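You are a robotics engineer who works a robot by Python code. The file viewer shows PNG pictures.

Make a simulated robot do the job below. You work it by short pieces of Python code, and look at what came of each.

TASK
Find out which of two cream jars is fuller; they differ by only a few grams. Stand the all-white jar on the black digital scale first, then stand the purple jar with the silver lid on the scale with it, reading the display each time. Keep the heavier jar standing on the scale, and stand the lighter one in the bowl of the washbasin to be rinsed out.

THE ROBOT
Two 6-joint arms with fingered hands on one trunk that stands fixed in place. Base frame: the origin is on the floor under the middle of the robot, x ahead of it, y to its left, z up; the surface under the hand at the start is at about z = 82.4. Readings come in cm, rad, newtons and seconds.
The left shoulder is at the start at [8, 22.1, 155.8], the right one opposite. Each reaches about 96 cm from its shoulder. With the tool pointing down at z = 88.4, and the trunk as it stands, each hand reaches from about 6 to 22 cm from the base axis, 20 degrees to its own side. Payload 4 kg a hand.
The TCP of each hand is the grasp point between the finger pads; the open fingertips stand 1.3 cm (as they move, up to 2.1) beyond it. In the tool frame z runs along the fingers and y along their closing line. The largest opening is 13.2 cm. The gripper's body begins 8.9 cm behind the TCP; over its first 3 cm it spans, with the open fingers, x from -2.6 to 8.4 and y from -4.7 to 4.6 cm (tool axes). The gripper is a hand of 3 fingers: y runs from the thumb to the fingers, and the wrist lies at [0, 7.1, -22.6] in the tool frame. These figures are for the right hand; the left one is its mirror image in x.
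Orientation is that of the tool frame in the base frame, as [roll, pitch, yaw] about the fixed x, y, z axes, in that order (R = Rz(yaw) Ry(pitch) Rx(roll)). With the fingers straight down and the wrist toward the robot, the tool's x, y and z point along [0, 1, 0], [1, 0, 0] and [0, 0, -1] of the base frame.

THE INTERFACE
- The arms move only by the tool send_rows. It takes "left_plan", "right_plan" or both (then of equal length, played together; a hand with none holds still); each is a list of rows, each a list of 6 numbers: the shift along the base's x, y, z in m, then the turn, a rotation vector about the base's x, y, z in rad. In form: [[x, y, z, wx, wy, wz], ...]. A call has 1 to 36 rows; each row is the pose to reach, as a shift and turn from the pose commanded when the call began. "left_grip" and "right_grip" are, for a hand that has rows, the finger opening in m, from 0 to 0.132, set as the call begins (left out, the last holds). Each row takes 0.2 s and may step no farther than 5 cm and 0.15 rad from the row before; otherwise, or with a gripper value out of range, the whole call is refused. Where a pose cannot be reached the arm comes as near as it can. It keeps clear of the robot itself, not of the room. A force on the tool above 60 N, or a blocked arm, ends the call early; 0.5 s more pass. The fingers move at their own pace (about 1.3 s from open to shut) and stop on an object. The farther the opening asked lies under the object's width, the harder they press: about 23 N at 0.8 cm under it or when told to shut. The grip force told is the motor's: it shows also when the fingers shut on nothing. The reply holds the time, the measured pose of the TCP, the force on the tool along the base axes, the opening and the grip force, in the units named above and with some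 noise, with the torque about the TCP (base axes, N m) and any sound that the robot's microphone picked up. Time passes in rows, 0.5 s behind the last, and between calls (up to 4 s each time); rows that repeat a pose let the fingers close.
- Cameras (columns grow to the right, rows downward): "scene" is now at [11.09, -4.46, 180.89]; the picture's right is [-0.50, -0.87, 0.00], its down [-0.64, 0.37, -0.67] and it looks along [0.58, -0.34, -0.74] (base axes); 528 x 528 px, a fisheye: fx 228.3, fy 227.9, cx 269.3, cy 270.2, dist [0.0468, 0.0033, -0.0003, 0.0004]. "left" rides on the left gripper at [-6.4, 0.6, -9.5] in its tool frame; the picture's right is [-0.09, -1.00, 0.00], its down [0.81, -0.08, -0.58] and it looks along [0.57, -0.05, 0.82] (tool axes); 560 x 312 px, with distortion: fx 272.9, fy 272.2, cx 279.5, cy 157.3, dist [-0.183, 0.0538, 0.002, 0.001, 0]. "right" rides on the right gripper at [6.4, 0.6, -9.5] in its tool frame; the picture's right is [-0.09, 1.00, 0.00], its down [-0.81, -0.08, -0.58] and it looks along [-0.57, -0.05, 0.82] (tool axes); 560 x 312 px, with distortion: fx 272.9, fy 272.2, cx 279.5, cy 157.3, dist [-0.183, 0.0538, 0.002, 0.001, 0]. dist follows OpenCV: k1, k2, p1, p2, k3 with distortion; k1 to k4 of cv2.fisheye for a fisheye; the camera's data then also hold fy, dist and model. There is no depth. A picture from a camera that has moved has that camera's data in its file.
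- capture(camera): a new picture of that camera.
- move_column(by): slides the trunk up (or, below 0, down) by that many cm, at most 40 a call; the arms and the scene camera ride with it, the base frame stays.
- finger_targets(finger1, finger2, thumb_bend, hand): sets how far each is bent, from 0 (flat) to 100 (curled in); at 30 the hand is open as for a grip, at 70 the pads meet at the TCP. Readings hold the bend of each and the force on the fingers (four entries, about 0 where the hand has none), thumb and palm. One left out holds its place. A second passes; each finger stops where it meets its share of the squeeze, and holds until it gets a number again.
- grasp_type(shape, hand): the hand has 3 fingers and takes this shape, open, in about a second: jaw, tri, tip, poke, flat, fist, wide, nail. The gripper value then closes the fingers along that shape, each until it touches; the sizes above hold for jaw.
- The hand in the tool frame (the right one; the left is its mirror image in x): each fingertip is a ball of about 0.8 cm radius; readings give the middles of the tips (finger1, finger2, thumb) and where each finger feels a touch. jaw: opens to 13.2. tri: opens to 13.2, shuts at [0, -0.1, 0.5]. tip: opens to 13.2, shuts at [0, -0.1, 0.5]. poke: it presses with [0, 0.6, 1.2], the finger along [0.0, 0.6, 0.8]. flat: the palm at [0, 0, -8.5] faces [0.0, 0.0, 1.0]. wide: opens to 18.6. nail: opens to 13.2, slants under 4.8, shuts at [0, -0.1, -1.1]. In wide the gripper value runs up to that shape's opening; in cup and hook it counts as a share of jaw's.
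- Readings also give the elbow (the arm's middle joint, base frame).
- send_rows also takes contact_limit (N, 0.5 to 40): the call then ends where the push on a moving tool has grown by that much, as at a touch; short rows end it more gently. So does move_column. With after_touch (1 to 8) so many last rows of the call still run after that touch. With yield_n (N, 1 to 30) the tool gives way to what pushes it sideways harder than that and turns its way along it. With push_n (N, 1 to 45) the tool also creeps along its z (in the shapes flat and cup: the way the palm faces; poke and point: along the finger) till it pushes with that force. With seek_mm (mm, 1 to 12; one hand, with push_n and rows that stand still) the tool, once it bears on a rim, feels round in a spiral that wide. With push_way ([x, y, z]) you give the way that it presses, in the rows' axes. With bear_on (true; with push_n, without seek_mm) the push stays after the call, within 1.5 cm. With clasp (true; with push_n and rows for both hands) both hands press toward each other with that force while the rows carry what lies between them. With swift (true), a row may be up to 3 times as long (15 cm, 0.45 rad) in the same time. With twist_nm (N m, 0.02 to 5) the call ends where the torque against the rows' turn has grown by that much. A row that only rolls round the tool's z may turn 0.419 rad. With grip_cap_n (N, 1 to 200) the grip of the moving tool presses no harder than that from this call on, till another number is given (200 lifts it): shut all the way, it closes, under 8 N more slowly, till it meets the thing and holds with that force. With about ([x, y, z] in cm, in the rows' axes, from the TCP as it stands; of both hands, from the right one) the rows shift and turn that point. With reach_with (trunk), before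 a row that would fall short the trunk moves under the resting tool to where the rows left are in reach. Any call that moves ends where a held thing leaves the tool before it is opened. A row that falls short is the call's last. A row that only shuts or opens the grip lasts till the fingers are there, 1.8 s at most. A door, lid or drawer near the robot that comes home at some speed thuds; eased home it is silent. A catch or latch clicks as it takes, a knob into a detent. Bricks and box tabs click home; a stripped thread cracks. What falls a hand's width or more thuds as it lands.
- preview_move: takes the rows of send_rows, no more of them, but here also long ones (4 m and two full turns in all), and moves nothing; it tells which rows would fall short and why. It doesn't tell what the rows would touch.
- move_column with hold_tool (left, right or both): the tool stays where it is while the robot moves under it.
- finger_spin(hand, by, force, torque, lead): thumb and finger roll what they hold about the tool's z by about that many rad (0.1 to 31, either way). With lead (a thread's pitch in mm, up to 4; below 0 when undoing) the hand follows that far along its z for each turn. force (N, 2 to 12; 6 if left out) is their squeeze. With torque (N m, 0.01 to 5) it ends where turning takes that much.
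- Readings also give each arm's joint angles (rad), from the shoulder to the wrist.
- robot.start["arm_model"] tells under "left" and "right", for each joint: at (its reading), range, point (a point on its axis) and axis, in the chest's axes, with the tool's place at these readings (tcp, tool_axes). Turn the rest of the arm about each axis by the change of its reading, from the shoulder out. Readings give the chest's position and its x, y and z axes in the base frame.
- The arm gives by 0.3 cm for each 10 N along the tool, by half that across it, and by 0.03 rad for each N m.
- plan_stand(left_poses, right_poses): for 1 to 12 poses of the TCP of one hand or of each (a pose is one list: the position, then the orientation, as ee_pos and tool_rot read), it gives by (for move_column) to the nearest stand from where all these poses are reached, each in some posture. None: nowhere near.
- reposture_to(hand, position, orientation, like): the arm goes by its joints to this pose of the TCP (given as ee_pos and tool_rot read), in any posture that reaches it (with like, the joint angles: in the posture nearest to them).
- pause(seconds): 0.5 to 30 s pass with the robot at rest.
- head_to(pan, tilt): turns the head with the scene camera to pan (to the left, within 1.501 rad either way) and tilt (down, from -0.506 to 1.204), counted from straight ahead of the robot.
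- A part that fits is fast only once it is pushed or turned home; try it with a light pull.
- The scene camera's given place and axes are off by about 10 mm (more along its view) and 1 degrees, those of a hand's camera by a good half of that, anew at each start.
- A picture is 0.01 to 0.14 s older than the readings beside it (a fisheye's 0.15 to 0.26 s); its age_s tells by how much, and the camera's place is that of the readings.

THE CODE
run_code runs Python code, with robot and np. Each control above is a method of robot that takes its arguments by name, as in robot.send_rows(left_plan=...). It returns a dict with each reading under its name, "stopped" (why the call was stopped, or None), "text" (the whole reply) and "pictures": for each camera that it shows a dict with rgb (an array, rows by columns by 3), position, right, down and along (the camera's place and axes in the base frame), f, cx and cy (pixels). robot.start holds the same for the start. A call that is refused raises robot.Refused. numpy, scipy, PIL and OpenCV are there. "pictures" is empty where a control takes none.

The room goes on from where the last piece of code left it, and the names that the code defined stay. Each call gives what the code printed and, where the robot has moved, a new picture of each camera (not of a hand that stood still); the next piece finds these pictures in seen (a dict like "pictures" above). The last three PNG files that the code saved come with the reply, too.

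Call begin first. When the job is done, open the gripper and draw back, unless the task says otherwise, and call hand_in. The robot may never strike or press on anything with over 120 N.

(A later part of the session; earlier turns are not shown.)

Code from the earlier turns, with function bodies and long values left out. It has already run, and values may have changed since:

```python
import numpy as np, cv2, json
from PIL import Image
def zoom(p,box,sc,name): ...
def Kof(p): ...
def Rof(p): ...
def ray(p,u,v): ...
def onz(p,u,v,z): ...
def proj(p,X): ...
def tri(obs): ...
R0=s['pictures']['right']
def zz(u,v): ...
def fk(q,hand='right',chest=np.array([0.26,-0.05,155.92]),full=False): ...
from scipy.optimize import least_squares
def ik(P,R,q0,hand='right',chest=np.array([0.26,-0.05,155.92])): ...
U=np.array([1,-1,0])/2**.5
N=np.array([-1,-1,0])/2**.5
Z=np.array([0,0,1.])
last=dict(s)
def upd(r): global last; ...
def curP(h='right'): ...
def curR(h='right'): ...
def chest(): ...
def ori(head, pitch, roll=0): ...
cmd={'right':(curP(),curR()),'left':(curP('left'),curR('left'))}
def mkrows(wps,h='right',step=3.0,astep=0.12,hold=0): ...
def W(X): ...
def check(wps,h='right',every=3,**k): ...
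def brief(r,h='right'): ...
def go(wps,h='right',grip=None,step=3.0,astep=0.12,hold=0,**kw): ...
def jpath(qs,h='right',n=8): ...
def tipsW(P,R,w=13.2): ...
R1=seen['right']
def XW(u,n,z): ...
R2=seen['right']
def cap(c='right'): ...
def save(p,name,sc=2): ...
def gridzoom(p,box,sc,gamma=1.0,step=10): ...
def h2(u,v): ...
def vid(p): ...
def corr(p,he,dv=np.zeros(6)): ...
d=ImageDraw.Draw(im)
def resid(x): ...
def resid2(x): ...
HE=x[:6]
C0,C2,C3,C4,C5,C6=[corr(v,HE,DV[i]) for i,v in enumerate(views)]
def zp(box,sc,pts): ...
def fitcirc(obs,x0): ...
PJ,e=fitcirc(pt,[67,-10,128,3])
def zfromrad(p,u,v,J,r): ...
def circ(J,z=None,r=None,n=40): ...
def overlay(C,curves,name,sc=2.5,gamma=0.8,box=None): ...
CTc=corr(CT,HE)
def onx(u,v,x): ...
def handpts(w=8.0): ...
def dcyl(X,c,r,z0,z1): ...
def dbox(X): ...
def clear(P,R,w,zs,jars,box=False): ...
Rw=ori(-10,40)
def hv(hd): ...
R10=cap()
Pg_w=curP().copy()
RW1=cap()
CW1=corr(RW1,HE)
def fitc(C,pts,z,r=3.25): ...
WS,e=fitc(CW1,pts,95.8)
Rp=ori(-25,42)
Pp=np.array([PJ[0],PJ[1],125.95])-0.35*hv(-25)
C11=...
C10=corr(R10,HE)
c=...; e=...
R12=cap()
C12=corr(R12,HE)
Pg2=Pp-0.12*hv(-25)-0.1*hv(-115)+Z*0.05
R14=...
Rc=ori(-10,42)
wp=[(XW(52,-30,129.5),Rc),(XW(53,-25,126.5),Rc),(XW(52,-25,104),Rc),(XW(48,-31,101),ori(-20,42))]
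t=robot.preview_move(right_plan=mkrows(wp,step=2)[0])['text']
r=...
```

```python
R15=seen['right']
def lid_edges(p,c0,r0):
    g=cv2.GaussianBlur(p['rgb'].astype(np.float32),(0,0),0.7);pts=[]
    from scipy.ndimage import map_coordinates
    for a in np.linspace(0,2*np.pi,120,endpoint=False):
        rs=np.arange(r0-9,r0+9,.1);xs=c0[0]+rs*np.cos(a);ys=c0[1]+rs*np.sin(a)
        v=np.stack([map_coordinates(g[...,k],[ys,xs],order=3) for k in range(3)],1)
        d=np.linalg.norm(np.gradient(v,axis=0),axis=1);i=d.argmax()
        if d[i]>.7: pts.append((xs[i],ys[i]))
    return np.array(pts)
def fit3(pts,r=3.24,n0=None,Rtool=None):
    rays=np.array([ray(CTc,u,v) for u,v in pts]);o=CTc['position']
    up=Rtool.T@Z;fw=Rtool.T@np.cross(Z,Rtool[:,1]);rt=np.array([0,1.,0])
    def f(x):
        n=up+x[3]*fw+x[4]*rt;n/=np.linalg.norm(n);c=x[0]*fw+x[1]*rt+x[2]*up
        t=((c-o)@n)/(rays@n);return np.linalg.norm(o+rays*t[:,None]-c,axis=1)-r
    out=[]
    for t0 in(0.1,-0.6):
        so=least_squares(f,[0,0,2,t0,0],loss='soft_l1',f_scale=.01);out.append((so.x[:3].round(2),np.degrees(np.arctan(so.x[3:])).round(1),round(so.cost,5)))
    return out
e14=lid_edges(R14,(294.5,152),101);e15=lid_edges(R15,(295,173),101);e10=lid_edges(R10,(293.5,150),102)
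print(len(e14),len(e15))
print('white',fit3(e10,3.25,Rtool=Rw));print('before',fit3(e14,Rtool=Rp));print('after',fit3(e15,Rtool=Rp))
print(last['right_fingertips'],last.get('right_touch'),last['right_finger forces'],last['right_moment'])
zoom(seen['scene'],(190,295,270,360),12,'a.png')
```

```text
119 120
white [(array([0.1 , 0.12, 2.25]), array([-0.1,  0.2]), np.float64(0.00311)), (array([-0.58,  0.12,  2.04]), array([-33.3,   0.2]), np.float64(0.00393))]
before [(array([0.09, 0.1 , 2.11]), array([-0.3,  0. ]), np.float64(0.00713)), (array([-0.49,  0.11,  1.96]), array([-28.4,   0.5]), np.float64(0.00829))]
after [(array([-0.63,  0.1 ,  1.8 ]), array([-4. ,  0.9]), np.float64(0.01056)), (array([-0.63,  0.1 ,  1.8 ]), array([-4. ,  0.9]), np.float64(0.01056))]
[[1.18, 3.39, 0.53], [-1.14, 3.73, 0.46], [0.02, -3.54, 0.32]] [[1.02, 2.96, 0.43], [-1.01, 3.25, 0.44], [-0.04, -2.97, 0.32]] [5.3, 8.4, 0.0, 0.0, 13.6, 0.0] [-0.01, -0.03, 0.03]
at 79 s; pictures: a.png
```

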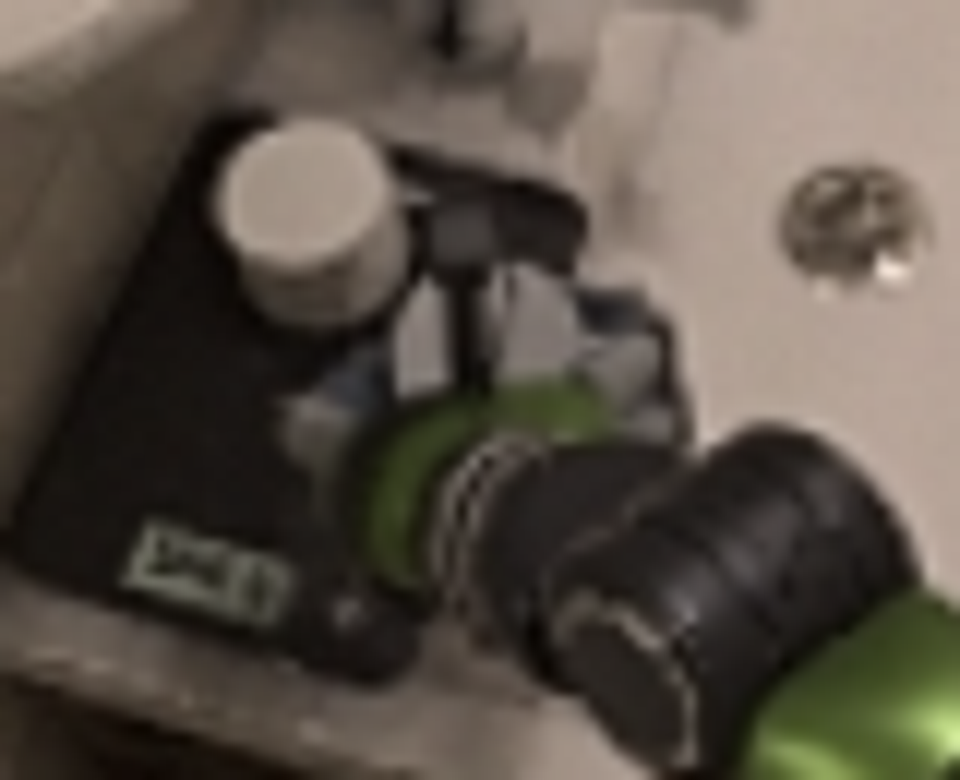

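```python
T=[];Tc=[]
for i in range(12):
    r=upd(robot.capture(camera='right'));T.append(r['right_fingertips']);Tc.append(r['right_touch'])
T=np.array(T);Tc=np.array(Tc);print(r['time_s'],T.std(0).mean(),T.mean(0),Tc.mean(0))
d=(Tc-T).mean(0);print(d,np.linalg.norm(d,axis=1))
for P,hd in [(XW(60,-20,125),15),(XW(62,-18,118),20),(XW(60,-20,112),25)]:
    print(ik(P,ori(hd,42),last['right_joint angles'],'right',chest()))
```

```text
Traceback (most recent call last):
  File "code33", line 4, in <module>
    r=upd(robot.capture(camera='right'));T.append(r['right_fingertips']);Tc.append(r['right_touch'])
                                                  ~^^^^^^^^^^^^^^^^^^^^
KeyError: 'right_fingertips'
at 79 s; pictures: none, as the robot has not moved
```

```python
T=[];Tc=[]
for i in range(8):
    r=upd(robot.pause(seconds=0.5));T.append(r['right_fingertips']);Tc.append(r['right_touch'])
T=np.array(T);Tc=np.array(Tc);print(r['time_s'],T.std(0).mean(),T.mean(0),Tc.mean(0))
d=(Tc-T).mean(0);print(d,np.linalg.norm(d,axis=1))
wp=[(XW(54,-24,106),ori(0,42)),(XW(60,-22,116),ori(25,42))]
check(wp,every=3,step=2)
```

```text
82.8 6.167905692361981e-17 [[ 1.18  3.39  0.53]
 [-1.14  3.73  0.46]
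 [ 0.02 -3.54  0.32]] [[ 0.99  2.91  0.39]
 [-1.11  3.19  0.49]
 [-0.04 -2.99  0.33]]
[[-0.19 -0.48 -0.15]
 [ 0.03 -0.54  0.03]
 [-0.06  0.55  0.01]] [0.54 0.54 0.55]
0 q [-0.22 -0.2   0.    1.84  0.46 -0.69  1.55] err 0.0 tcpW [ 49.   -29.83 101.83] wristW [ 37.6  -15.65 116.92] elbW [ 19.15  13.36 118.31]
3 q [ 0.04 -0.22  0.    1.93  0.79 -1.    1.14] err 0.0 tcpW [ 52.   -26.33 104.33] wristW [ 43.23 -10.39 119.42] elbW [ 18.06  13.05 118.36]
6 q [ 0.26 -0.14  0.    1.96  0.94 -1.37  0.94] err 0.0 tcpW [ 55.   -23.67 107.67] wristW [ 49.39  -6.36 122.76] elbW [ 19.95  10.85 118.14]
9 q [ 0.39  0.03  0.    1.93  1.05 -1.73  0.88] err 0.0 tcpW [ 58.   -22.67 112.67] wristW [ 56.27  -4.55 127.76] elbW [ 25.71   8.23 118.43]
11 q [ 0.45  0.16  0.    1.87  1.13 -1.93  0.86] err 0.0 tcpW [ 60. -22. 116.] wristW [ 60.91  -3.83 131.09] elbW [ 30.38   6.89 119.38]
12 every row is in reach
right fingertips at the last pose, as now bent (base frame): [[60.4, -29.6, 116.6], [59.1, -30.6, 114.8], [56.7, -23.6, 115.8]]
at 83 s; pictures: scene
```

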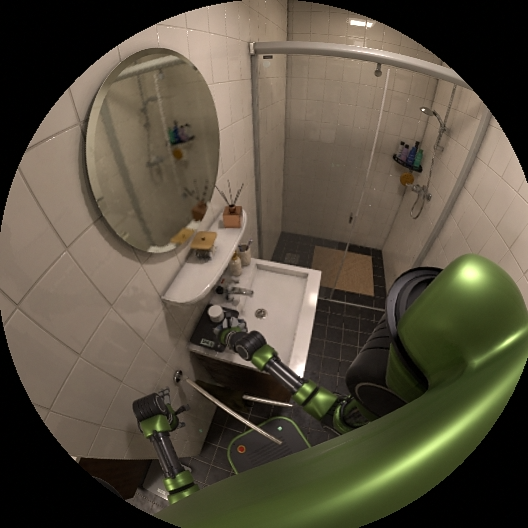

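```python
wp=[(XW(54,-24,106),ori(0,42)),(XW(59,-22,115),ori(24,42))]
r=go(wp,step=2,astep=.08,hold=3)
ims=[cap('scene') for i in range(6)]
SS=dict(ims[0]);SS['rgb']=np.mean([i['rgb'].astype(float) for i in ims],0).astype(np.uint8)
uv=proj(SS,curP())[0];print(uv)
bx=(int(uv[0])-25,int(uv[1])-25,int(uv[0])+25,int(uv[1])+25)
def jarcurves(P,R,tilt,cf,cu,h=4.9,r=3.24):
    fw=np.cross(Z,R[:,1]);t=np.radians(tilt);n=Z*np.cos(t)+fw*np.sin(t);a=np.cross(R[:,1],n);b=R[:,1]
    c=P+cf*fw+cu*Z;an=np.linspace(0,2*np.pi,36)[:,None]
    return [c-n*dz+r*(np.cos(an)*a+np.sin(an)*b) for dz in(0,h)]
out=[gridzoom(SS,bx,10,.8)]
for tl in(-4,-20):
    overlay(SS,jarcurves(curP(),curR(),tl,-.63,1.8),'t.png',10,.8,bx);out.append(Image.open('t.png').copy())
im=Image.new('RGB',(1500,500))
for i,o in enumerate(out): im.paste(o,(500*i,0))
im.save('a.png')
import os;os.remove('t.png')
```

```text
t 86.6 stopped None P [57.35, -26.26, 115.13] rot [-3.136, -0.835, 0.413] F [-0.5, 0.3, -0.9] w 5.53 gf 15.0 q [0.445, 0.115, 0.0, 1.897, 1.121, -1.904, 0.855] chest [0.25, 0.0, 155.78]
[257.12 286.97]
at 87 s; pictures: scene, right, a.png
```

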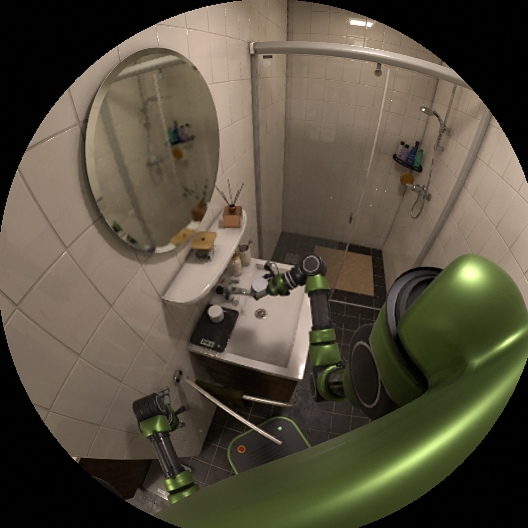

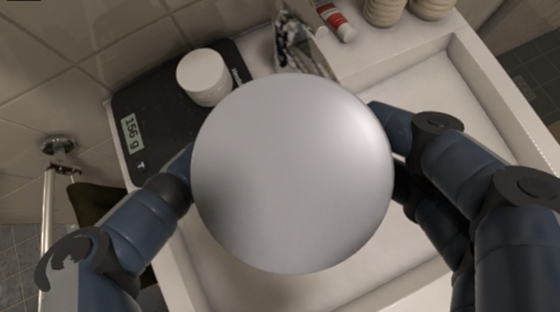

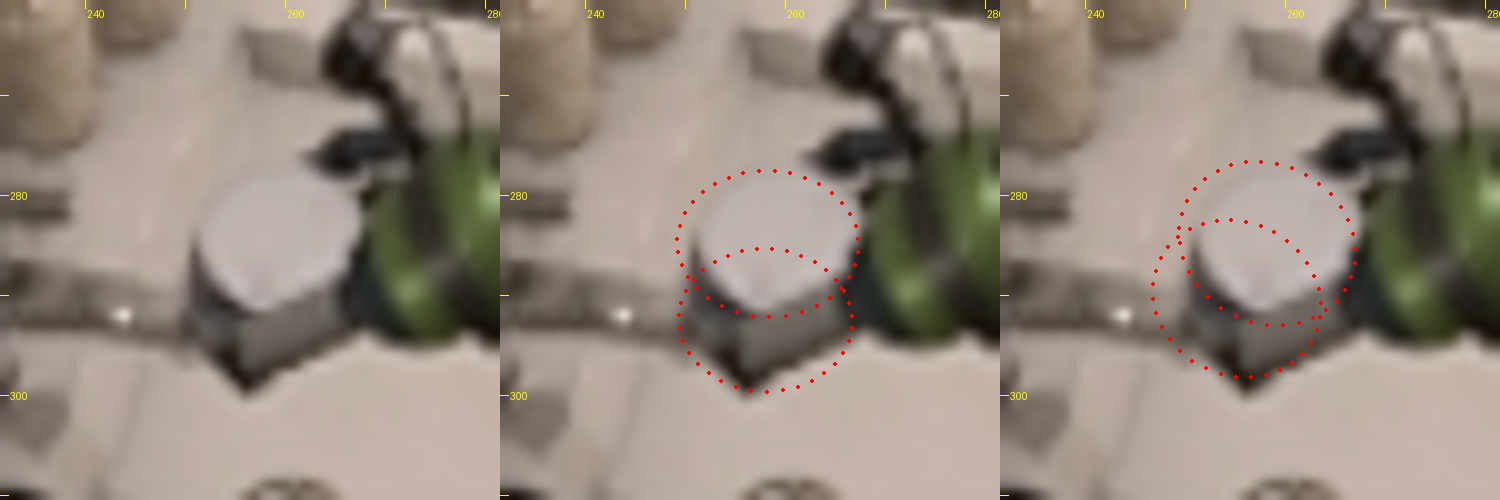

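```python
Rq=ori(-20,53);Pq=XW(47.1,-39.6,93.6)+0.25*hv(-20)
print(clear(Pq,Rq,8.5,90.6,[WS]))
wp=[(XW(54,-24,106),ori(0,45)),(XW(47,-32,101),ori(-18,52)),(Pq+Z*5,Rq),(Pq+Z*1.8,Rq)]
t=robot.preview_move(right_plan=mkrows(wp,step=1.8,astep=.08)[0])['text'];print(t)
if 'every row' in t:
    r=go(wp,step=1.8,astep=.08,hold=3);print(r['right_mean force']);save(cap(),'a.png',1.5)
    r=go([(Pq-Z*0.7,Rq)],step=0.12,contact_limit=1.8)
    r=upd(robot.pause(seconds=0.6));print(r['right_mean force'],r['right_moment'],curP(),W(curP()))
```

```text
{'wall': 4.62, 'surf': 1.01, 'jar0': 3.51}
every row is in reach
right fingertips at the last pose, as now bent (base frame): [[61.5, -9.1, 95.8], [59.6, -8.8, 94.3], [63.0, -2.2, 95.2]]
t 91.7 stopped None P [61.27, -5.49, 95.35] rot [3.141, -0.643, -0.35] F [-0.6, 0.1, -1.7] w 5.52 gf 14.8 q [-0.367, 0.08, 0.0, 1.449, 0.304, -0.653, 1.892] chest [0.23, 0.05, 155.85]
[0.06, -0.05, -1.5]
t 95.5 stopped stopped in row 16 (right hand): the force on the tool changed by as much as was asked; the commanded pose now lies on the row's line, as far along as the tool got P [61.39, -5.53, 93.99] rot [3.139, -0.644, -0.349] F [-0.2, 0.3, 0.3] w 5.51 gf 14.4 q [-0.365, 0.089, 0.0, 1.396, 0.325, -0.613, 1.866] chest [0.22, 0.07, 155.85]
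!! cmd reset to measured
[-0.08, 0.11, -0.54] [0.01, 0.05, 0.02] [61.52 -5.64 94.07] [ 47.49 -39.51  94.07]
at 96 s; pictures: scene, right, a.png
```

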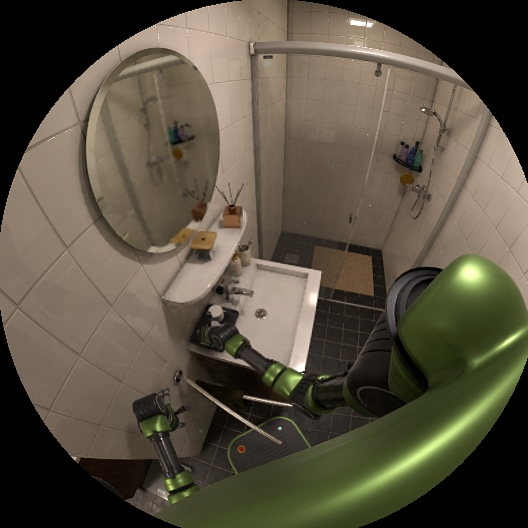

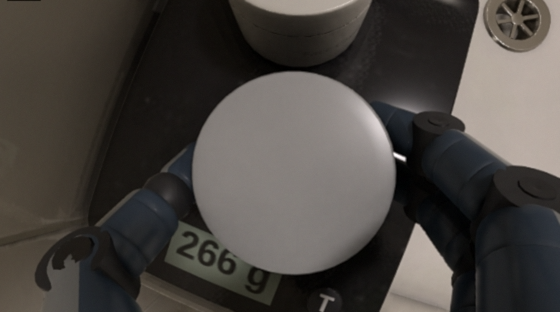

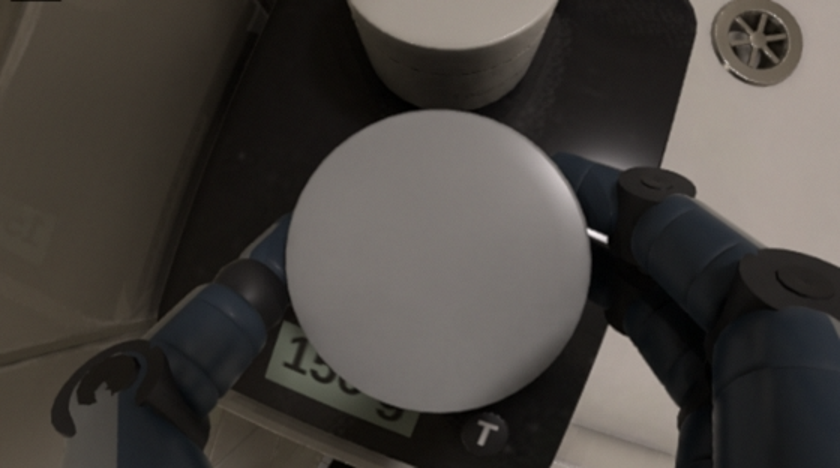

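```python
Rq2=ori(-20,61);Pq2=XW(47.1,-39.6,93.6)+0.1*hv(-20)
r=go([(Pq+Z*1.0,Rq),(Pq2+Z*1.1,Rq2)],step=.5,astep=.04,hold=3);print(r['right_mean force'],r['right_moment'])
r=go([(Pq2-Z*0.6,Rq2)],step=0.1,contact_limit=1.8)
r=upd(robot.pause(seconds=0.6));print(r['right_mean force'],r['right_moment'],curP(),W(curP()))
```

```text
t 97.9 stopped None P [61.48, -5.27, 94.55] rot [-3.137, -0.511, -0.353] F [-0.1, -0.4, -1.6] w 5.48 gf 14.7 q [-0.328, 0.131, 0.0, 1.41, 0.393, -0.771, 1.89] chest [0.24, 0.05, 155.85]
[-0.29, -0.2, -1.58] [-0.03, 0.02, 0.03]
t 100.7 stopped stopped in row 12 (right hand): the force on the tool changed by as much as was asked; the commanded pose now lies on the row's line, as far along as the tool got P [61.51, -5.37, 93.68] rot [-3.134, -0.512, -0.355] F [0.4, 0.2, -0.8] w 5.49 gf 14.7 q [-0.328, 0.136, 0.0, 1.379, 0.403, -0.745, 1.874] chest [0.25, 0.06, 155.85]
!! cmd reset to measured
[0.4, -0.38, -0.52] [0.01, -0.03, 0.04] [61.5  -5.37 93.68] [ 47.28 -39.69  93.68]
at 101 s; pictures: scene, right
```

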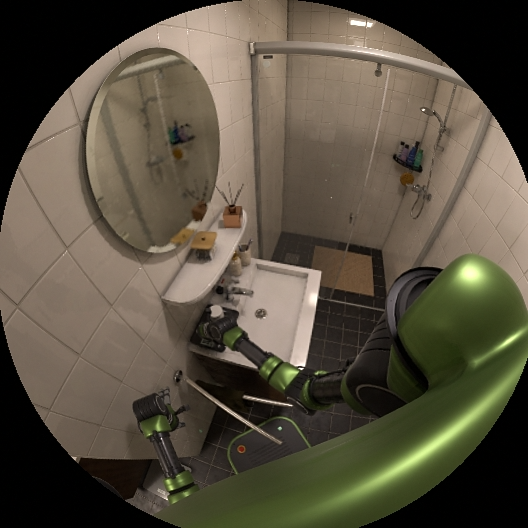

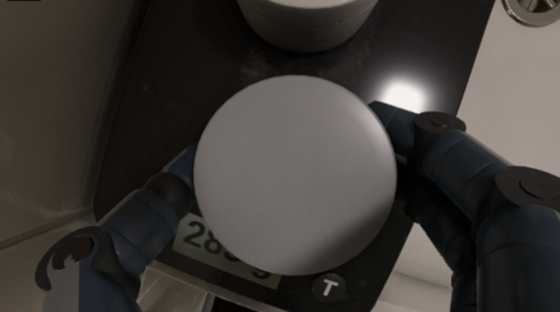

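```python
r=go([(None,None)],grip=0.088,hold=4)
P=cmd['right'][0]
r=go([(P-6*Rq2[:,2],Rq2)],step=1.0)
r=go([(XW(41,-38,102),ori(-20,45))],step=1.5,astep=.07,hold=2)
r=upd(robot.pause(seconds=1.5))
RB1=cap()
r=upd(robot.pause(seconds=1.0))
RB2=cap();save(RB2,'a.png')
```

```text
t 103.5 stopped None P [61.5, -5.37, 93.69] rot [-3.136, -0.512, -0.354] F [0.2, -0.4, -0.6] w 8.67 gf 0.0 q [-0.33, 0.136, 0.0, 1.379, 0.401, -0.747, 1.876] chest [0.23, 0.06, 155.85]
t 105.2 stopped None P [58.74, -4.31, 99.01] rot [3.136, -0.502, -0.349] F [-0.2, 0.3, 0.2] w 8.68 gf 0.1 q [-0.374, 0.068, 0.0, 1.618, 0.305, -0.902, 2.018] chest [0.2, 0.06, 155.85]
t 106.7 stopped None P [55.85, -2.0, 102.1] rot [3.134, -0.779, -0.349] F [-0.8, 0.1, 0.3] w 8.68 gf 0.1 q [-0.559, -0.065, 0.0, 1.745, -0.056, -0.691, 2.208] chest [0.19, 0.01, 155.7]
at 109 s; pictures: scene, right, a.png
```

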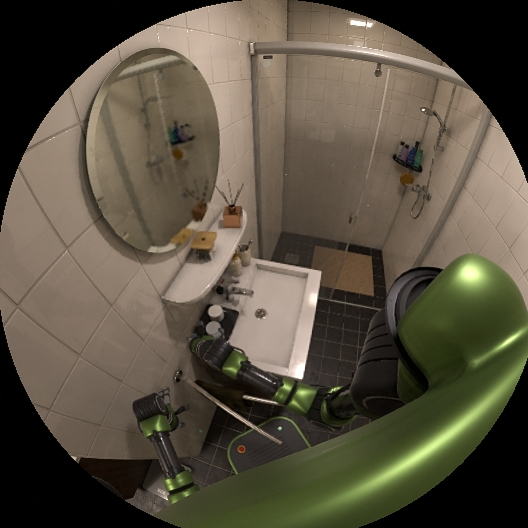

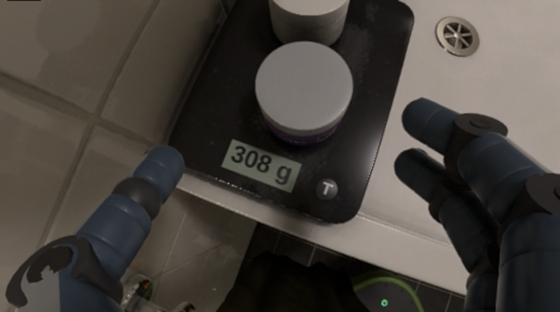

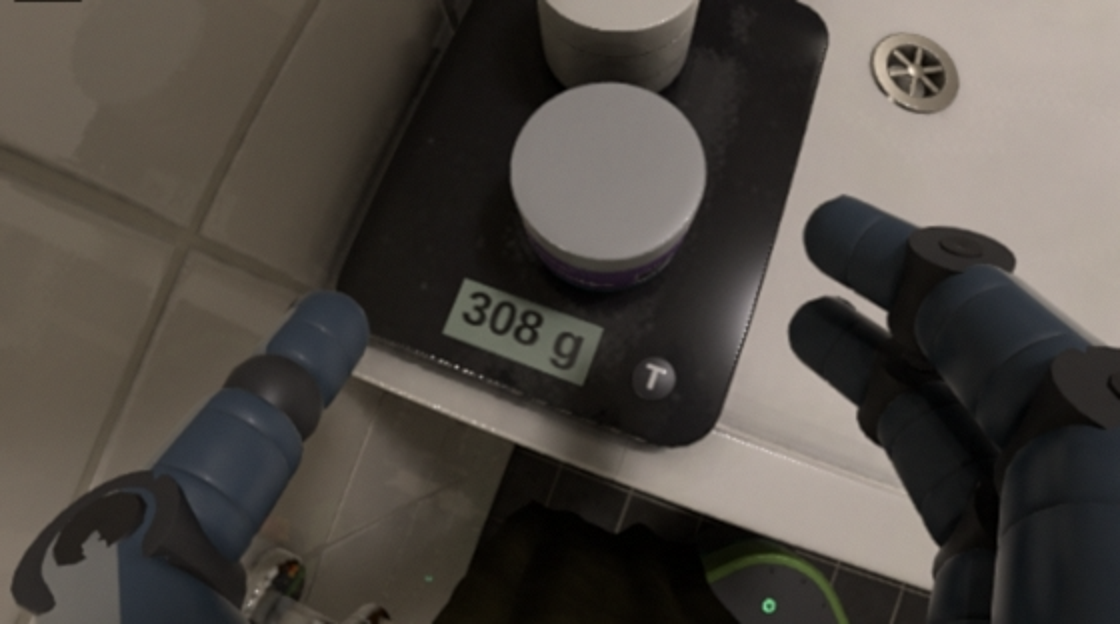

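```python
CB=corr(RB2,HE)
PS,e=fitc(CB,[h2(*q) for q in [(511,170),(540,108),(610,83),(678,110),(706,175),(675,237),(607,260),(535,230)]],95.5,3.24);print(PS,W(PS[:3]),e)
S9=seen['scene']
R16=R15
for nm,o in [('floor near-back',[(C2,166,208),(C3,*h2(417,562)),(C4,*h2(463,605))]),
             ('floor far-front',[(C11,1177/2.5,163/2.5),(C12,1218/2.5,175/2.5),(corr(R1,HE),292,131)]),
             ('rim far-front in',[(C11,1200/2.5,141/2.5),(C12,1250/2.5,151/2.5),(corr(R1,HE),308,142)]),
             ('drain',[(C2,371.5,189.5),(CW1,*h2(914,125)),(CB,*h2(914,72)),(C11,945/2.5-.3,367/2.5-.3),(corr(R15,HE),399,69),(C0,347,148)])]:
    X,res=tri(o);print(nm,W(X),res)
print('floor near-front',W(onz(C11,1106/2.5,705/2.5,83.5)),'rim near-front',W(onz(C11,1135/2.5,727/2.5,89)))
a=gridzoom(RB2,(200,120,340,210),5);b=gridzoom(RW1,(200,160,340,250),5)
im=Image.new('RGB',(1400,450));im.paste(b,(0,0));im.paste(a,(700,0));im.save('a.png')
```

```text
[61.22 -5.4  95.5   3.24] [ 47.11 -39.47  95.5 ] [-0.    0.01 -0.   -0.01  0.    0.01 -0.01  0.  ]
floor near-back [ 41.77 -33.02  87.27] [array([ 0.2, -1.6]), array([0.5, 0.3]), array([-0.8,  0.9])]
floor far-front [92.26 -6.38 87.37] [array([-1.4, -0.1]), array([0.7, 0.3]), array([0.5, 1. ])]
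rim far-front in [93.62 -5.28 89.77] [array([-0.5, -0.1]), array([-0.2,  0.3]), array([0.5, 0.9])]
drain [ 67.62 -24.29  81.49] [array([-0.2,  0. ]), array([-0.,  0.]), array([0.5, 0.6]), array([-0.7, -0.5]), array([-0.4, -0.3]), array([-1.4,  1.5])]
floor near-front [41.3  -4.18 83.5 ] rim near-front [40.62 -4.54 89.  ]
at 109 s; pictures: a.png
```

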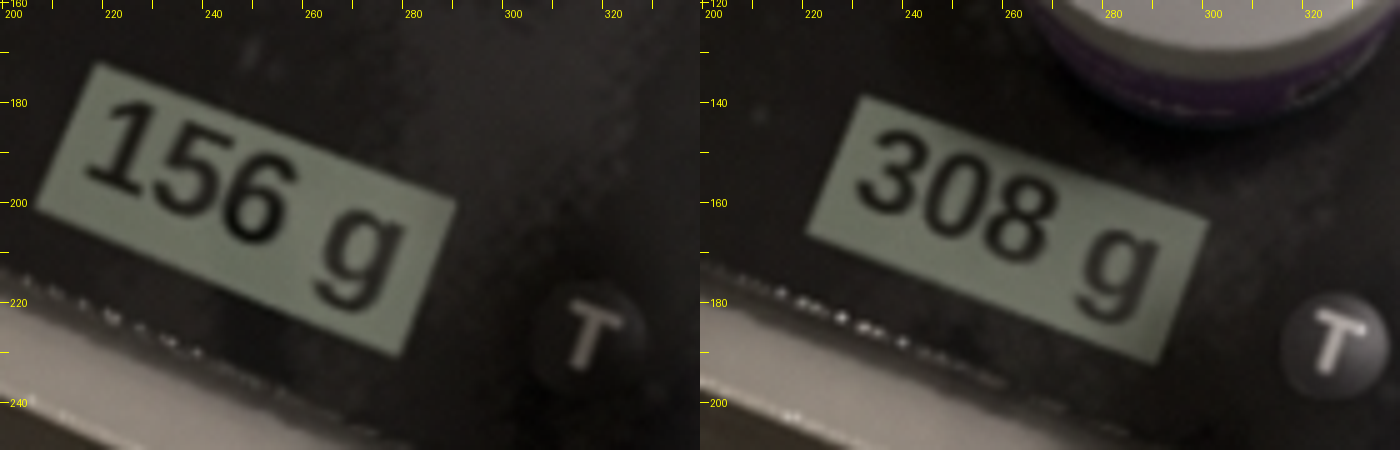

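```python
def onn(p,u,v,n):
    d=ray(p,u,v);t=(n-p['position']@N)/(d@N);return p['position']+t*d
C1=corr(R1,HE)
from PIL import ImageOps
def enh(p,box,sc):
    q=dict(p);a=p['rgb'].astype(float);c=a[box[1]:box[3],box[0]:box[2]].mean(2);lo,hi=np.percentile(c,[25,99]);q['rgb']=np.clip((a-lo)/(hi-lo)*255,0,255).astype(np.uint8);return gridzoom(q,box,sc,step=20)
enh(R2,(140,40,480,240),4).save('a.png');enh(R1,(0,60,360,230),4).save('b.png');enh(R0,(0,0,560,312),2.5).save('c.png')
```

```text
at 109 s; pictures: a.png, b.png, c.png
```

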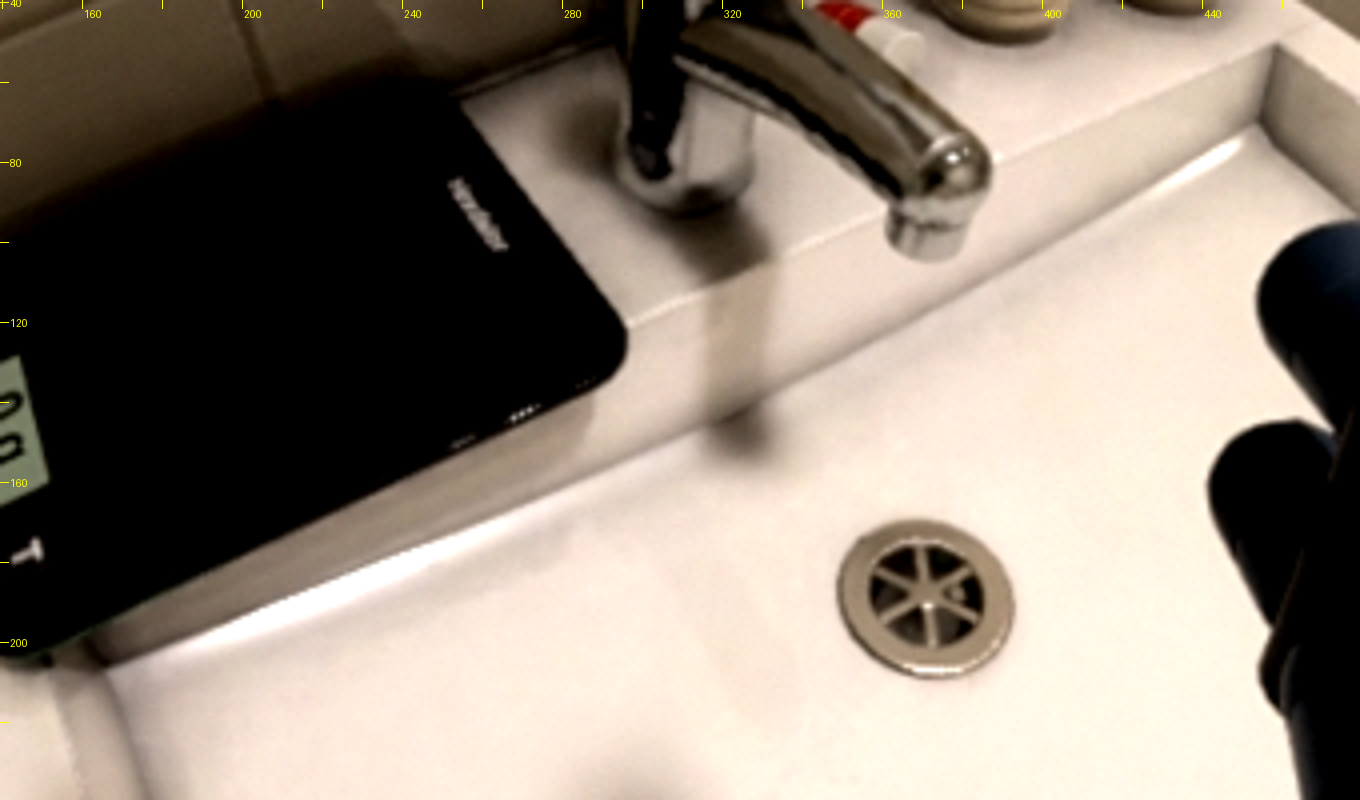

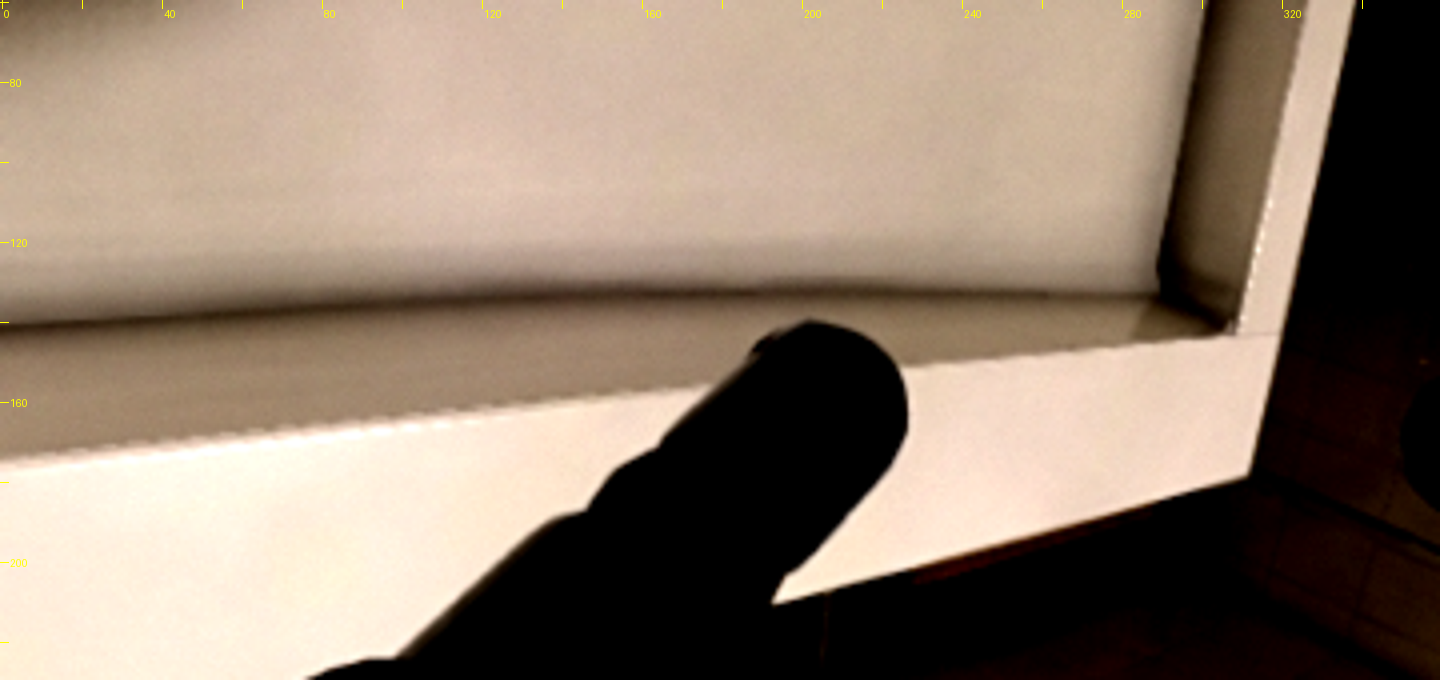

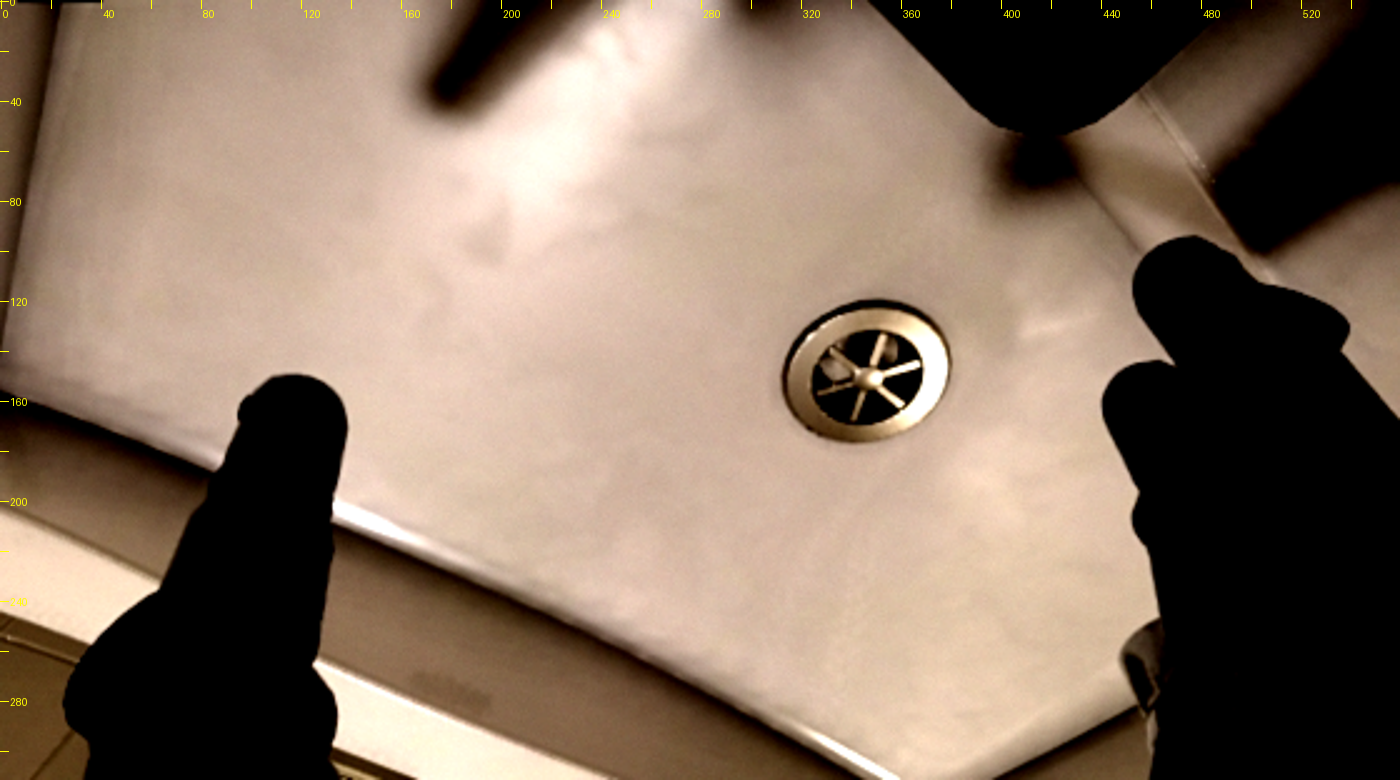

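```python
print('back',[W(onn(C2,*q,-33.5)).round(1).tolist() for q in zp((140,40),4,[(108,667),(300,588),(500,515),(700,427),(900,330),(1100,215),(1258,122)])])
print('backtop',[W(onz(C2,*q,89.2)).round(1).tolist() for q in zp((140,40),4,[(630,328),(860,225),(1275,45)])])
print('front',[W(onn(C1,*q,-6.2)).round(1).tolist() for q in zp((0,60),4,[(0,331),(300,310),(600,292),(900,288),(1158,292)])])
print('far end',[W(C0['position']+ray(C0,u/2.5,v/2.5)*(92.6-C0['position']@U)/(ray(C0,u/2.5,v/2.5)@U)).round(1).tolist() for u,v in[(0,392),(200,468),(400,550),(600,635),(800,740)]])
Rg=ori(-20,55);Pg3=np.array([PS[0],PS[1],93.3])-0.22*hv(-20)-0.1*hv(-110)
print(clear(Pg3,Rg,8.3,90.6,[WS,PS]))
r=go([(Pg3-8*Rg[:,2],Rg),(Pg3-4*Rg[:,2],Rg)],step=1.2,astep=.06,grip=0.083,hold=2);print(cmd['right'][0])
R17=cap();C17=corr(R17,HE);overlay(C17,[circ(PS),circ(WS)],'a.png')
```

```text
back [[41.6, -33.5, 86.5], [48.3, -33.5, 85.7], [55.5, -33.5, 84.4], [63.7, -33.5, 83.8], [72.9, -33.5, 83.8], [83.3, -33.5, 85.1], [92.7, -33.5, 86.4]]
backtop [[61.7, -34.9, 89.2], [71.1, -34.9, 89.2], [93.9, -34.9, 89.2]]
front [[58.5, -6.2, 86.0], [63.5, -6.2, 85.4], [70.8, -6.2, 85.0], [80.4, -6.2, 85.6], [91.9, -6.2, 87.0]]
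far end [[92.6, -111.4, 157.8], [92.6, -226.8, 245.8], [92.6, 225.1, -96.0], [92.6, 36.5, 48.5], [92.6, 3.4, 76.6]]
{'wall': 4.91, 'surf': 0.74, 'jar0': 3.92, 'jar1': 0.83}
t 111.0 stopped None P [58.96, -4.46, 96.41] rot [3.133, -0.609, -0.348] F [0.1, 0.3, -0.6] w 8.22 gf 0.0 q [-0.405, 0.038, 0.0, 1.546, 0.248, -0.723, 1.988] chest [0.18, 0.01, 155.76]
[58.89 -4.44 96.58]
at 111 s; pictures: scene, right, a.png
```

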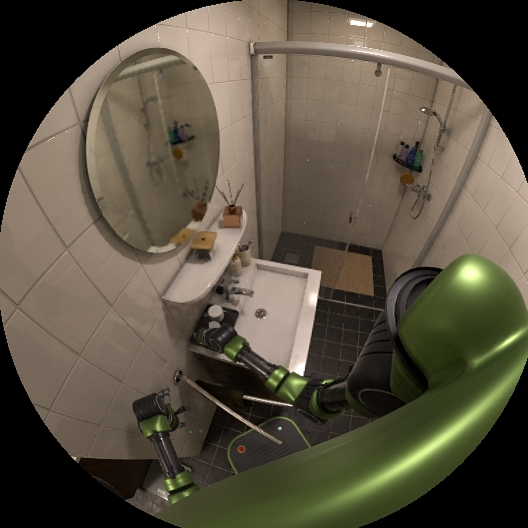

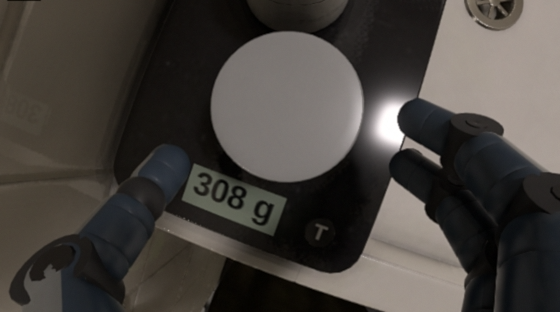

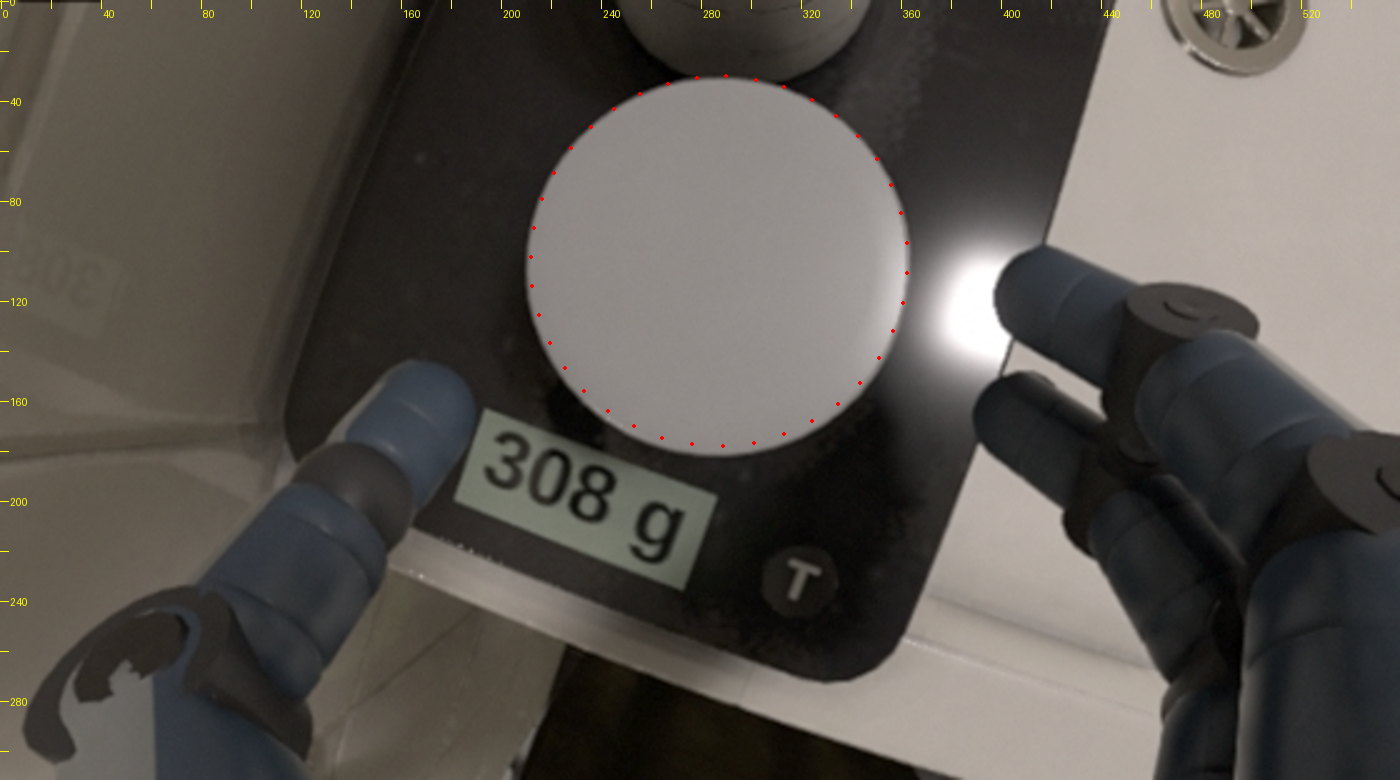

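```python
Pg3=Pg3-0.08*hv(-20)+0.08*hv(-110)
r=go([(Pg3,Rg)],step=0.8,hold=1,contact_limit=3)
if not r['stopped']:
    r=go([(None,None)],grip=0.05,hold=5,grip_cap_n=14)
    print(r['right_mean force'],r['right_finger forces'],r.get('right_touch'));Zg3=curP()[2]
    Ra=cap();print('before',fit3(lid_edges(Ra,(294,150),103),Rtool=Rg))
    r=go([(Pg3+Z*1,Rg),(Pg3+Z*4-1.0*hv(-20),Rg)],step=0.6,hold=3)
    print(r['right_mean force'],r['right_finger forces'])
    Rb=cap();save(Ra,'a.png',1.5);save(Rb,'b.png',1.5)
```

```text
t 113.1 stopped None P [60.77, -5.35, 93.32] rot [3.133, -0.609, -0.348] F [-0.5, 0.5, -0.1] w 8.22 gf 0.1 q [-0.365, 0.093, 0.0, 1.386, 0.332, -0.635, 1.878] chest [0.16, 0.01, 155.76]
t 115.1 stopped None P [60.78, -5.35, 93.29] rot [3.133, -0.609, -0.348] F [0.1, 0.0, -0.5] w 5.69 gf 13.8 q [-0.365, 0.093, 0.0, 1.386, 0.333, -0.634, 1.878] chest [0.17, 0.01, 155.76]
[0.01, -0.09, -0.09] [6.2, 6.8, 0.0, 0.0, 13.1, 0.0] [[0.95, 3.12, 0.3], [-1.08, 3.21, 0.49], [-0.03, -2.99, 0.28]]
before [(array([-0.07,  0.09,  2.37]), array([-6.7, -0.6]), np.float64(0.00428)), (array([-0.07,  0.09,  2.37]), array([-6.7, -0.6]), np.float64(0.00428))]
t 117.4 stopped None P [59.92, -5.03, 97.26] rot [3.134, -0.606, -0.348] F [-0.8, -0.2, -1.9] w 5.71 gf 14.3 q [-0.384, 0.056, 0.0, 1.548, 0.267, -0.749, 1.963] chest [0.17, 0.01, 155.76]
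[-0.17, 0.03, -1.51] [6.1, 7.0, 0.1, 0.0, 13.1, 0.0]
at 117 s; pictures: scene, right, a.png, b.png
```

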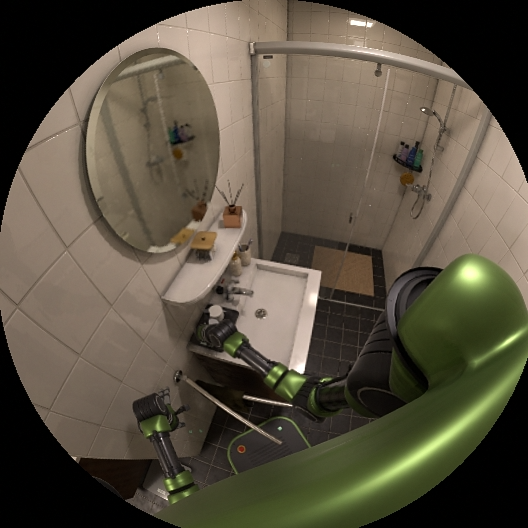

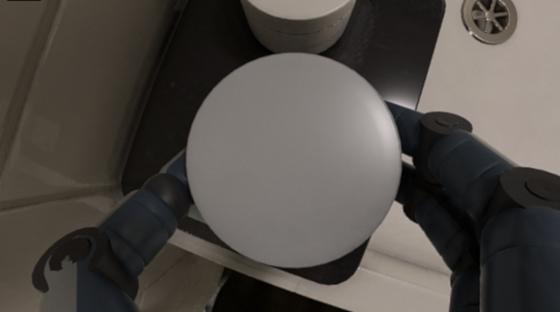

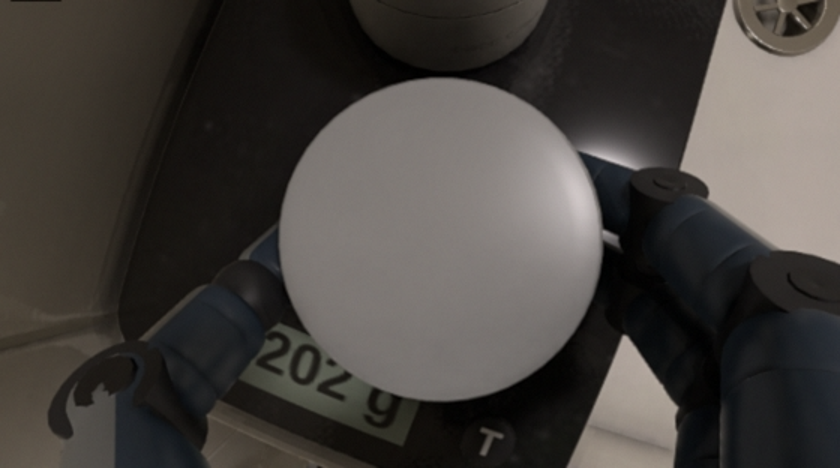

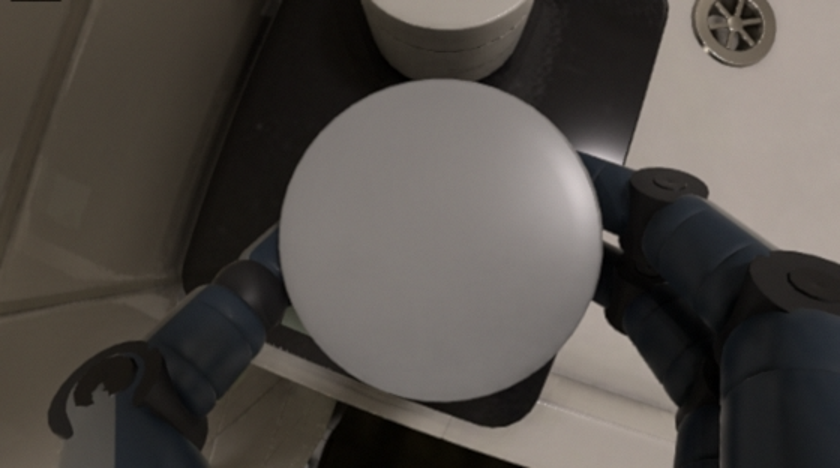

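```python
Rb_=ori(-10,58)
wp=[(XW(50,-26,98),ori(-15,58)),(XW(61,-17,96),Rb_),(XW(67.3,-16.5,91),Rb_),(XW(67.3,-16.5,88),Rb_)]
check(wp,every=4,step=2)
t=robot.preview_move(right_plan=mkrows(wp,step=2)[0])['text']
if 'every row' in t:
    r=go(wp,step=2,hold=3);print(r['right_mean force'],r['right_moment'])
    r=go([(XW(67.3,-16.5,83.5),Rb_)],step=0.15,contact_limit=1.8)
    r=upd(robot.pause(seconds=0.6));print(r['right_mean force'],r['right_moment'],W(curP()))
```

```text
0 q [-0.34  0.03  0.    1.59  0.34 -0.77  1.88] err 0.0 tcpW [ 46.5  -37.09  97.4 ] wristW [ 38.04 -25.17 115.97] elbW [ 23.2    5.78 118.39]
4 q [-0.15 -0.1   0.    1.74  0.53 -0.93  1.63] err 0.0 tcpW [ 48.83 -29.7   97.8 ] wristW [ 41.46 -17.64 116.75] elbW [ 21.13  10.09 118.09]
8 q [ 0.07 -0.14  0.    1.77  0.69 -1.09  1.37] err 0.0 tcpW [ 52.75 -23.75  97.5 ] wristW [ 46.2  -11.5  116.62] elbW [ 20.14  10.93 118.12]
12 q [ 0.29 -0.07  0.    1.68  0.8  -1.25  1.15] err 0.0 tcpW [ 58.25 -19.25  96.5 ] wristW [ 52.24  -6.73 115.63] elbW [ 22.04   9.59 118.11]
16 q [ 0.42  0.04  0.    1.49  0.85 -1.3   0.98] err 0.0 tcpW [ 63.52 -16.8   94.  ] wristW [ 57.78  -4.15 113.13] elbW [ 26.09   8.15 118.47]
20 q [ 0.45  0.17  0.    1.19  0.89 -1.22  0.82] err 0.0 tcpW [ 67.3 -16.5  89.5] wristW [ 61.56  -3.85 108.63] elbW [ 30.68   6.78 119.46]
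21 q [ 0.45  0.19  0.    1.12  0.91 -1.19  0.78] err 0.0 tcpW [ 67.3 -16.5  88. ] wristW [ 61.56  -3.85 107.13] elbW [ 31.25   6.59 119.64]
22 every row is in reach
right fingertips at the last pose, as now bent (base frame): [[59.9, -39.7, 88.2], [57.8, -39.4, 87.0], [60.0, -32.4, 87.7]]
t 122.7 stopped None P [59.21, -36.05, 88.02] rot [3.134, -0.55, -0.178] F [0.0, -0.2, -0.6] w 5.71 gf 14.4 q [0.454, 0.176, 0.0, 1.141, 0.894, -1.189, 0.796] chest [0.27, -0.09, 155.78]
[0.15, 0.08, -2.01] [0.02, 0.04, 0.01]
t 128.8 stopped stopped in row 28 (right hand): the force on the tool changed by as much as was asked; the commanded pose now lies on the row's line, as far along as the tool got P [59.24, -35.96, 84.2] rot [3.13, -0.557, -0.165] F [-0.9, -0.2, -0.3] w 5.69 gf 13.6 q [0.454, 0.234, 0.0, 0.937, 0.948, -1.103, 0.656] chest [0.27, -0.1, 155.78]
!! cmd reset to measured
[-0.05, 0.1, -0.08] [-0.03, 0.0, 0.02] [ 67.32 -16.46  84.2 ]
at 129 s; pictures: scene, right
```

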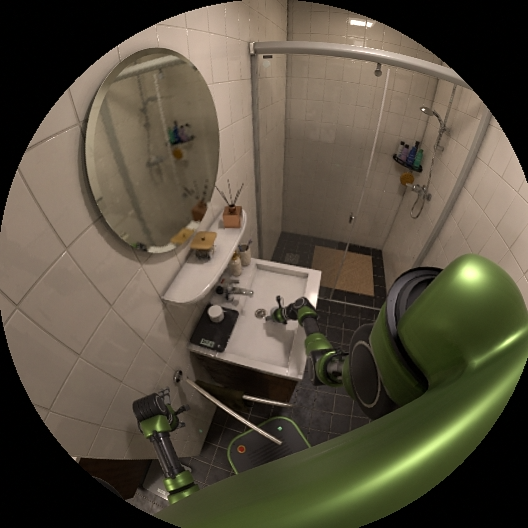

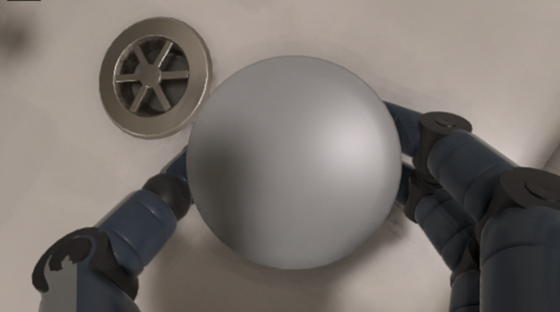

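```python
print(last['right_finger forces'],last.get('right_touch'))
r=go([(None,None)],grip=0.083,hold=5);print(r['right_finger forces'],r['right_mean force'])
Rr=cap();save(Rr,'a.png',1.5)
P=cmd['right'][0]
r=go([(P-8*Rb_[:,2],Rb_)],step=1.0,hold=2)
R18=cap()
```

```text
[6.2, 6.9, 0.0, 0.0, 13.4, 0.0] [[1.02, 3.15, 0.52], [-1.08, 3.17, 0.61], [-0.07, -2.97, 0.32]]
t 131.8 stopped None P [59.23, -35.96, 84.2] rot [3.133, -0.555, -0.166] F [-0.5, 1.3, 0.4] w 8.03 gf 0.1 q [0.454, 0.236, 0.0, 0.937, 0.948, -1.105, 0.656] chest [0.26, -0.09, 155.78]
[0.0, 0.0, 0.1, 0.0, 0.0, 0.0] [0.0, -0.15, 0.04]
t 134.1 stopped None P [55.15, -35.06, 90.84] rot [-3.133, -0.556, -0.184] F [0.4, -0.4, 0.4] w 8.03 gf 0.1 q [0.487, 0.033, 0.0, 1.403, 0.878, -1.292, 0.864] chest [0.25, -0.09, 155.78]
at 134 s; pictures: scene, right, a.png
```

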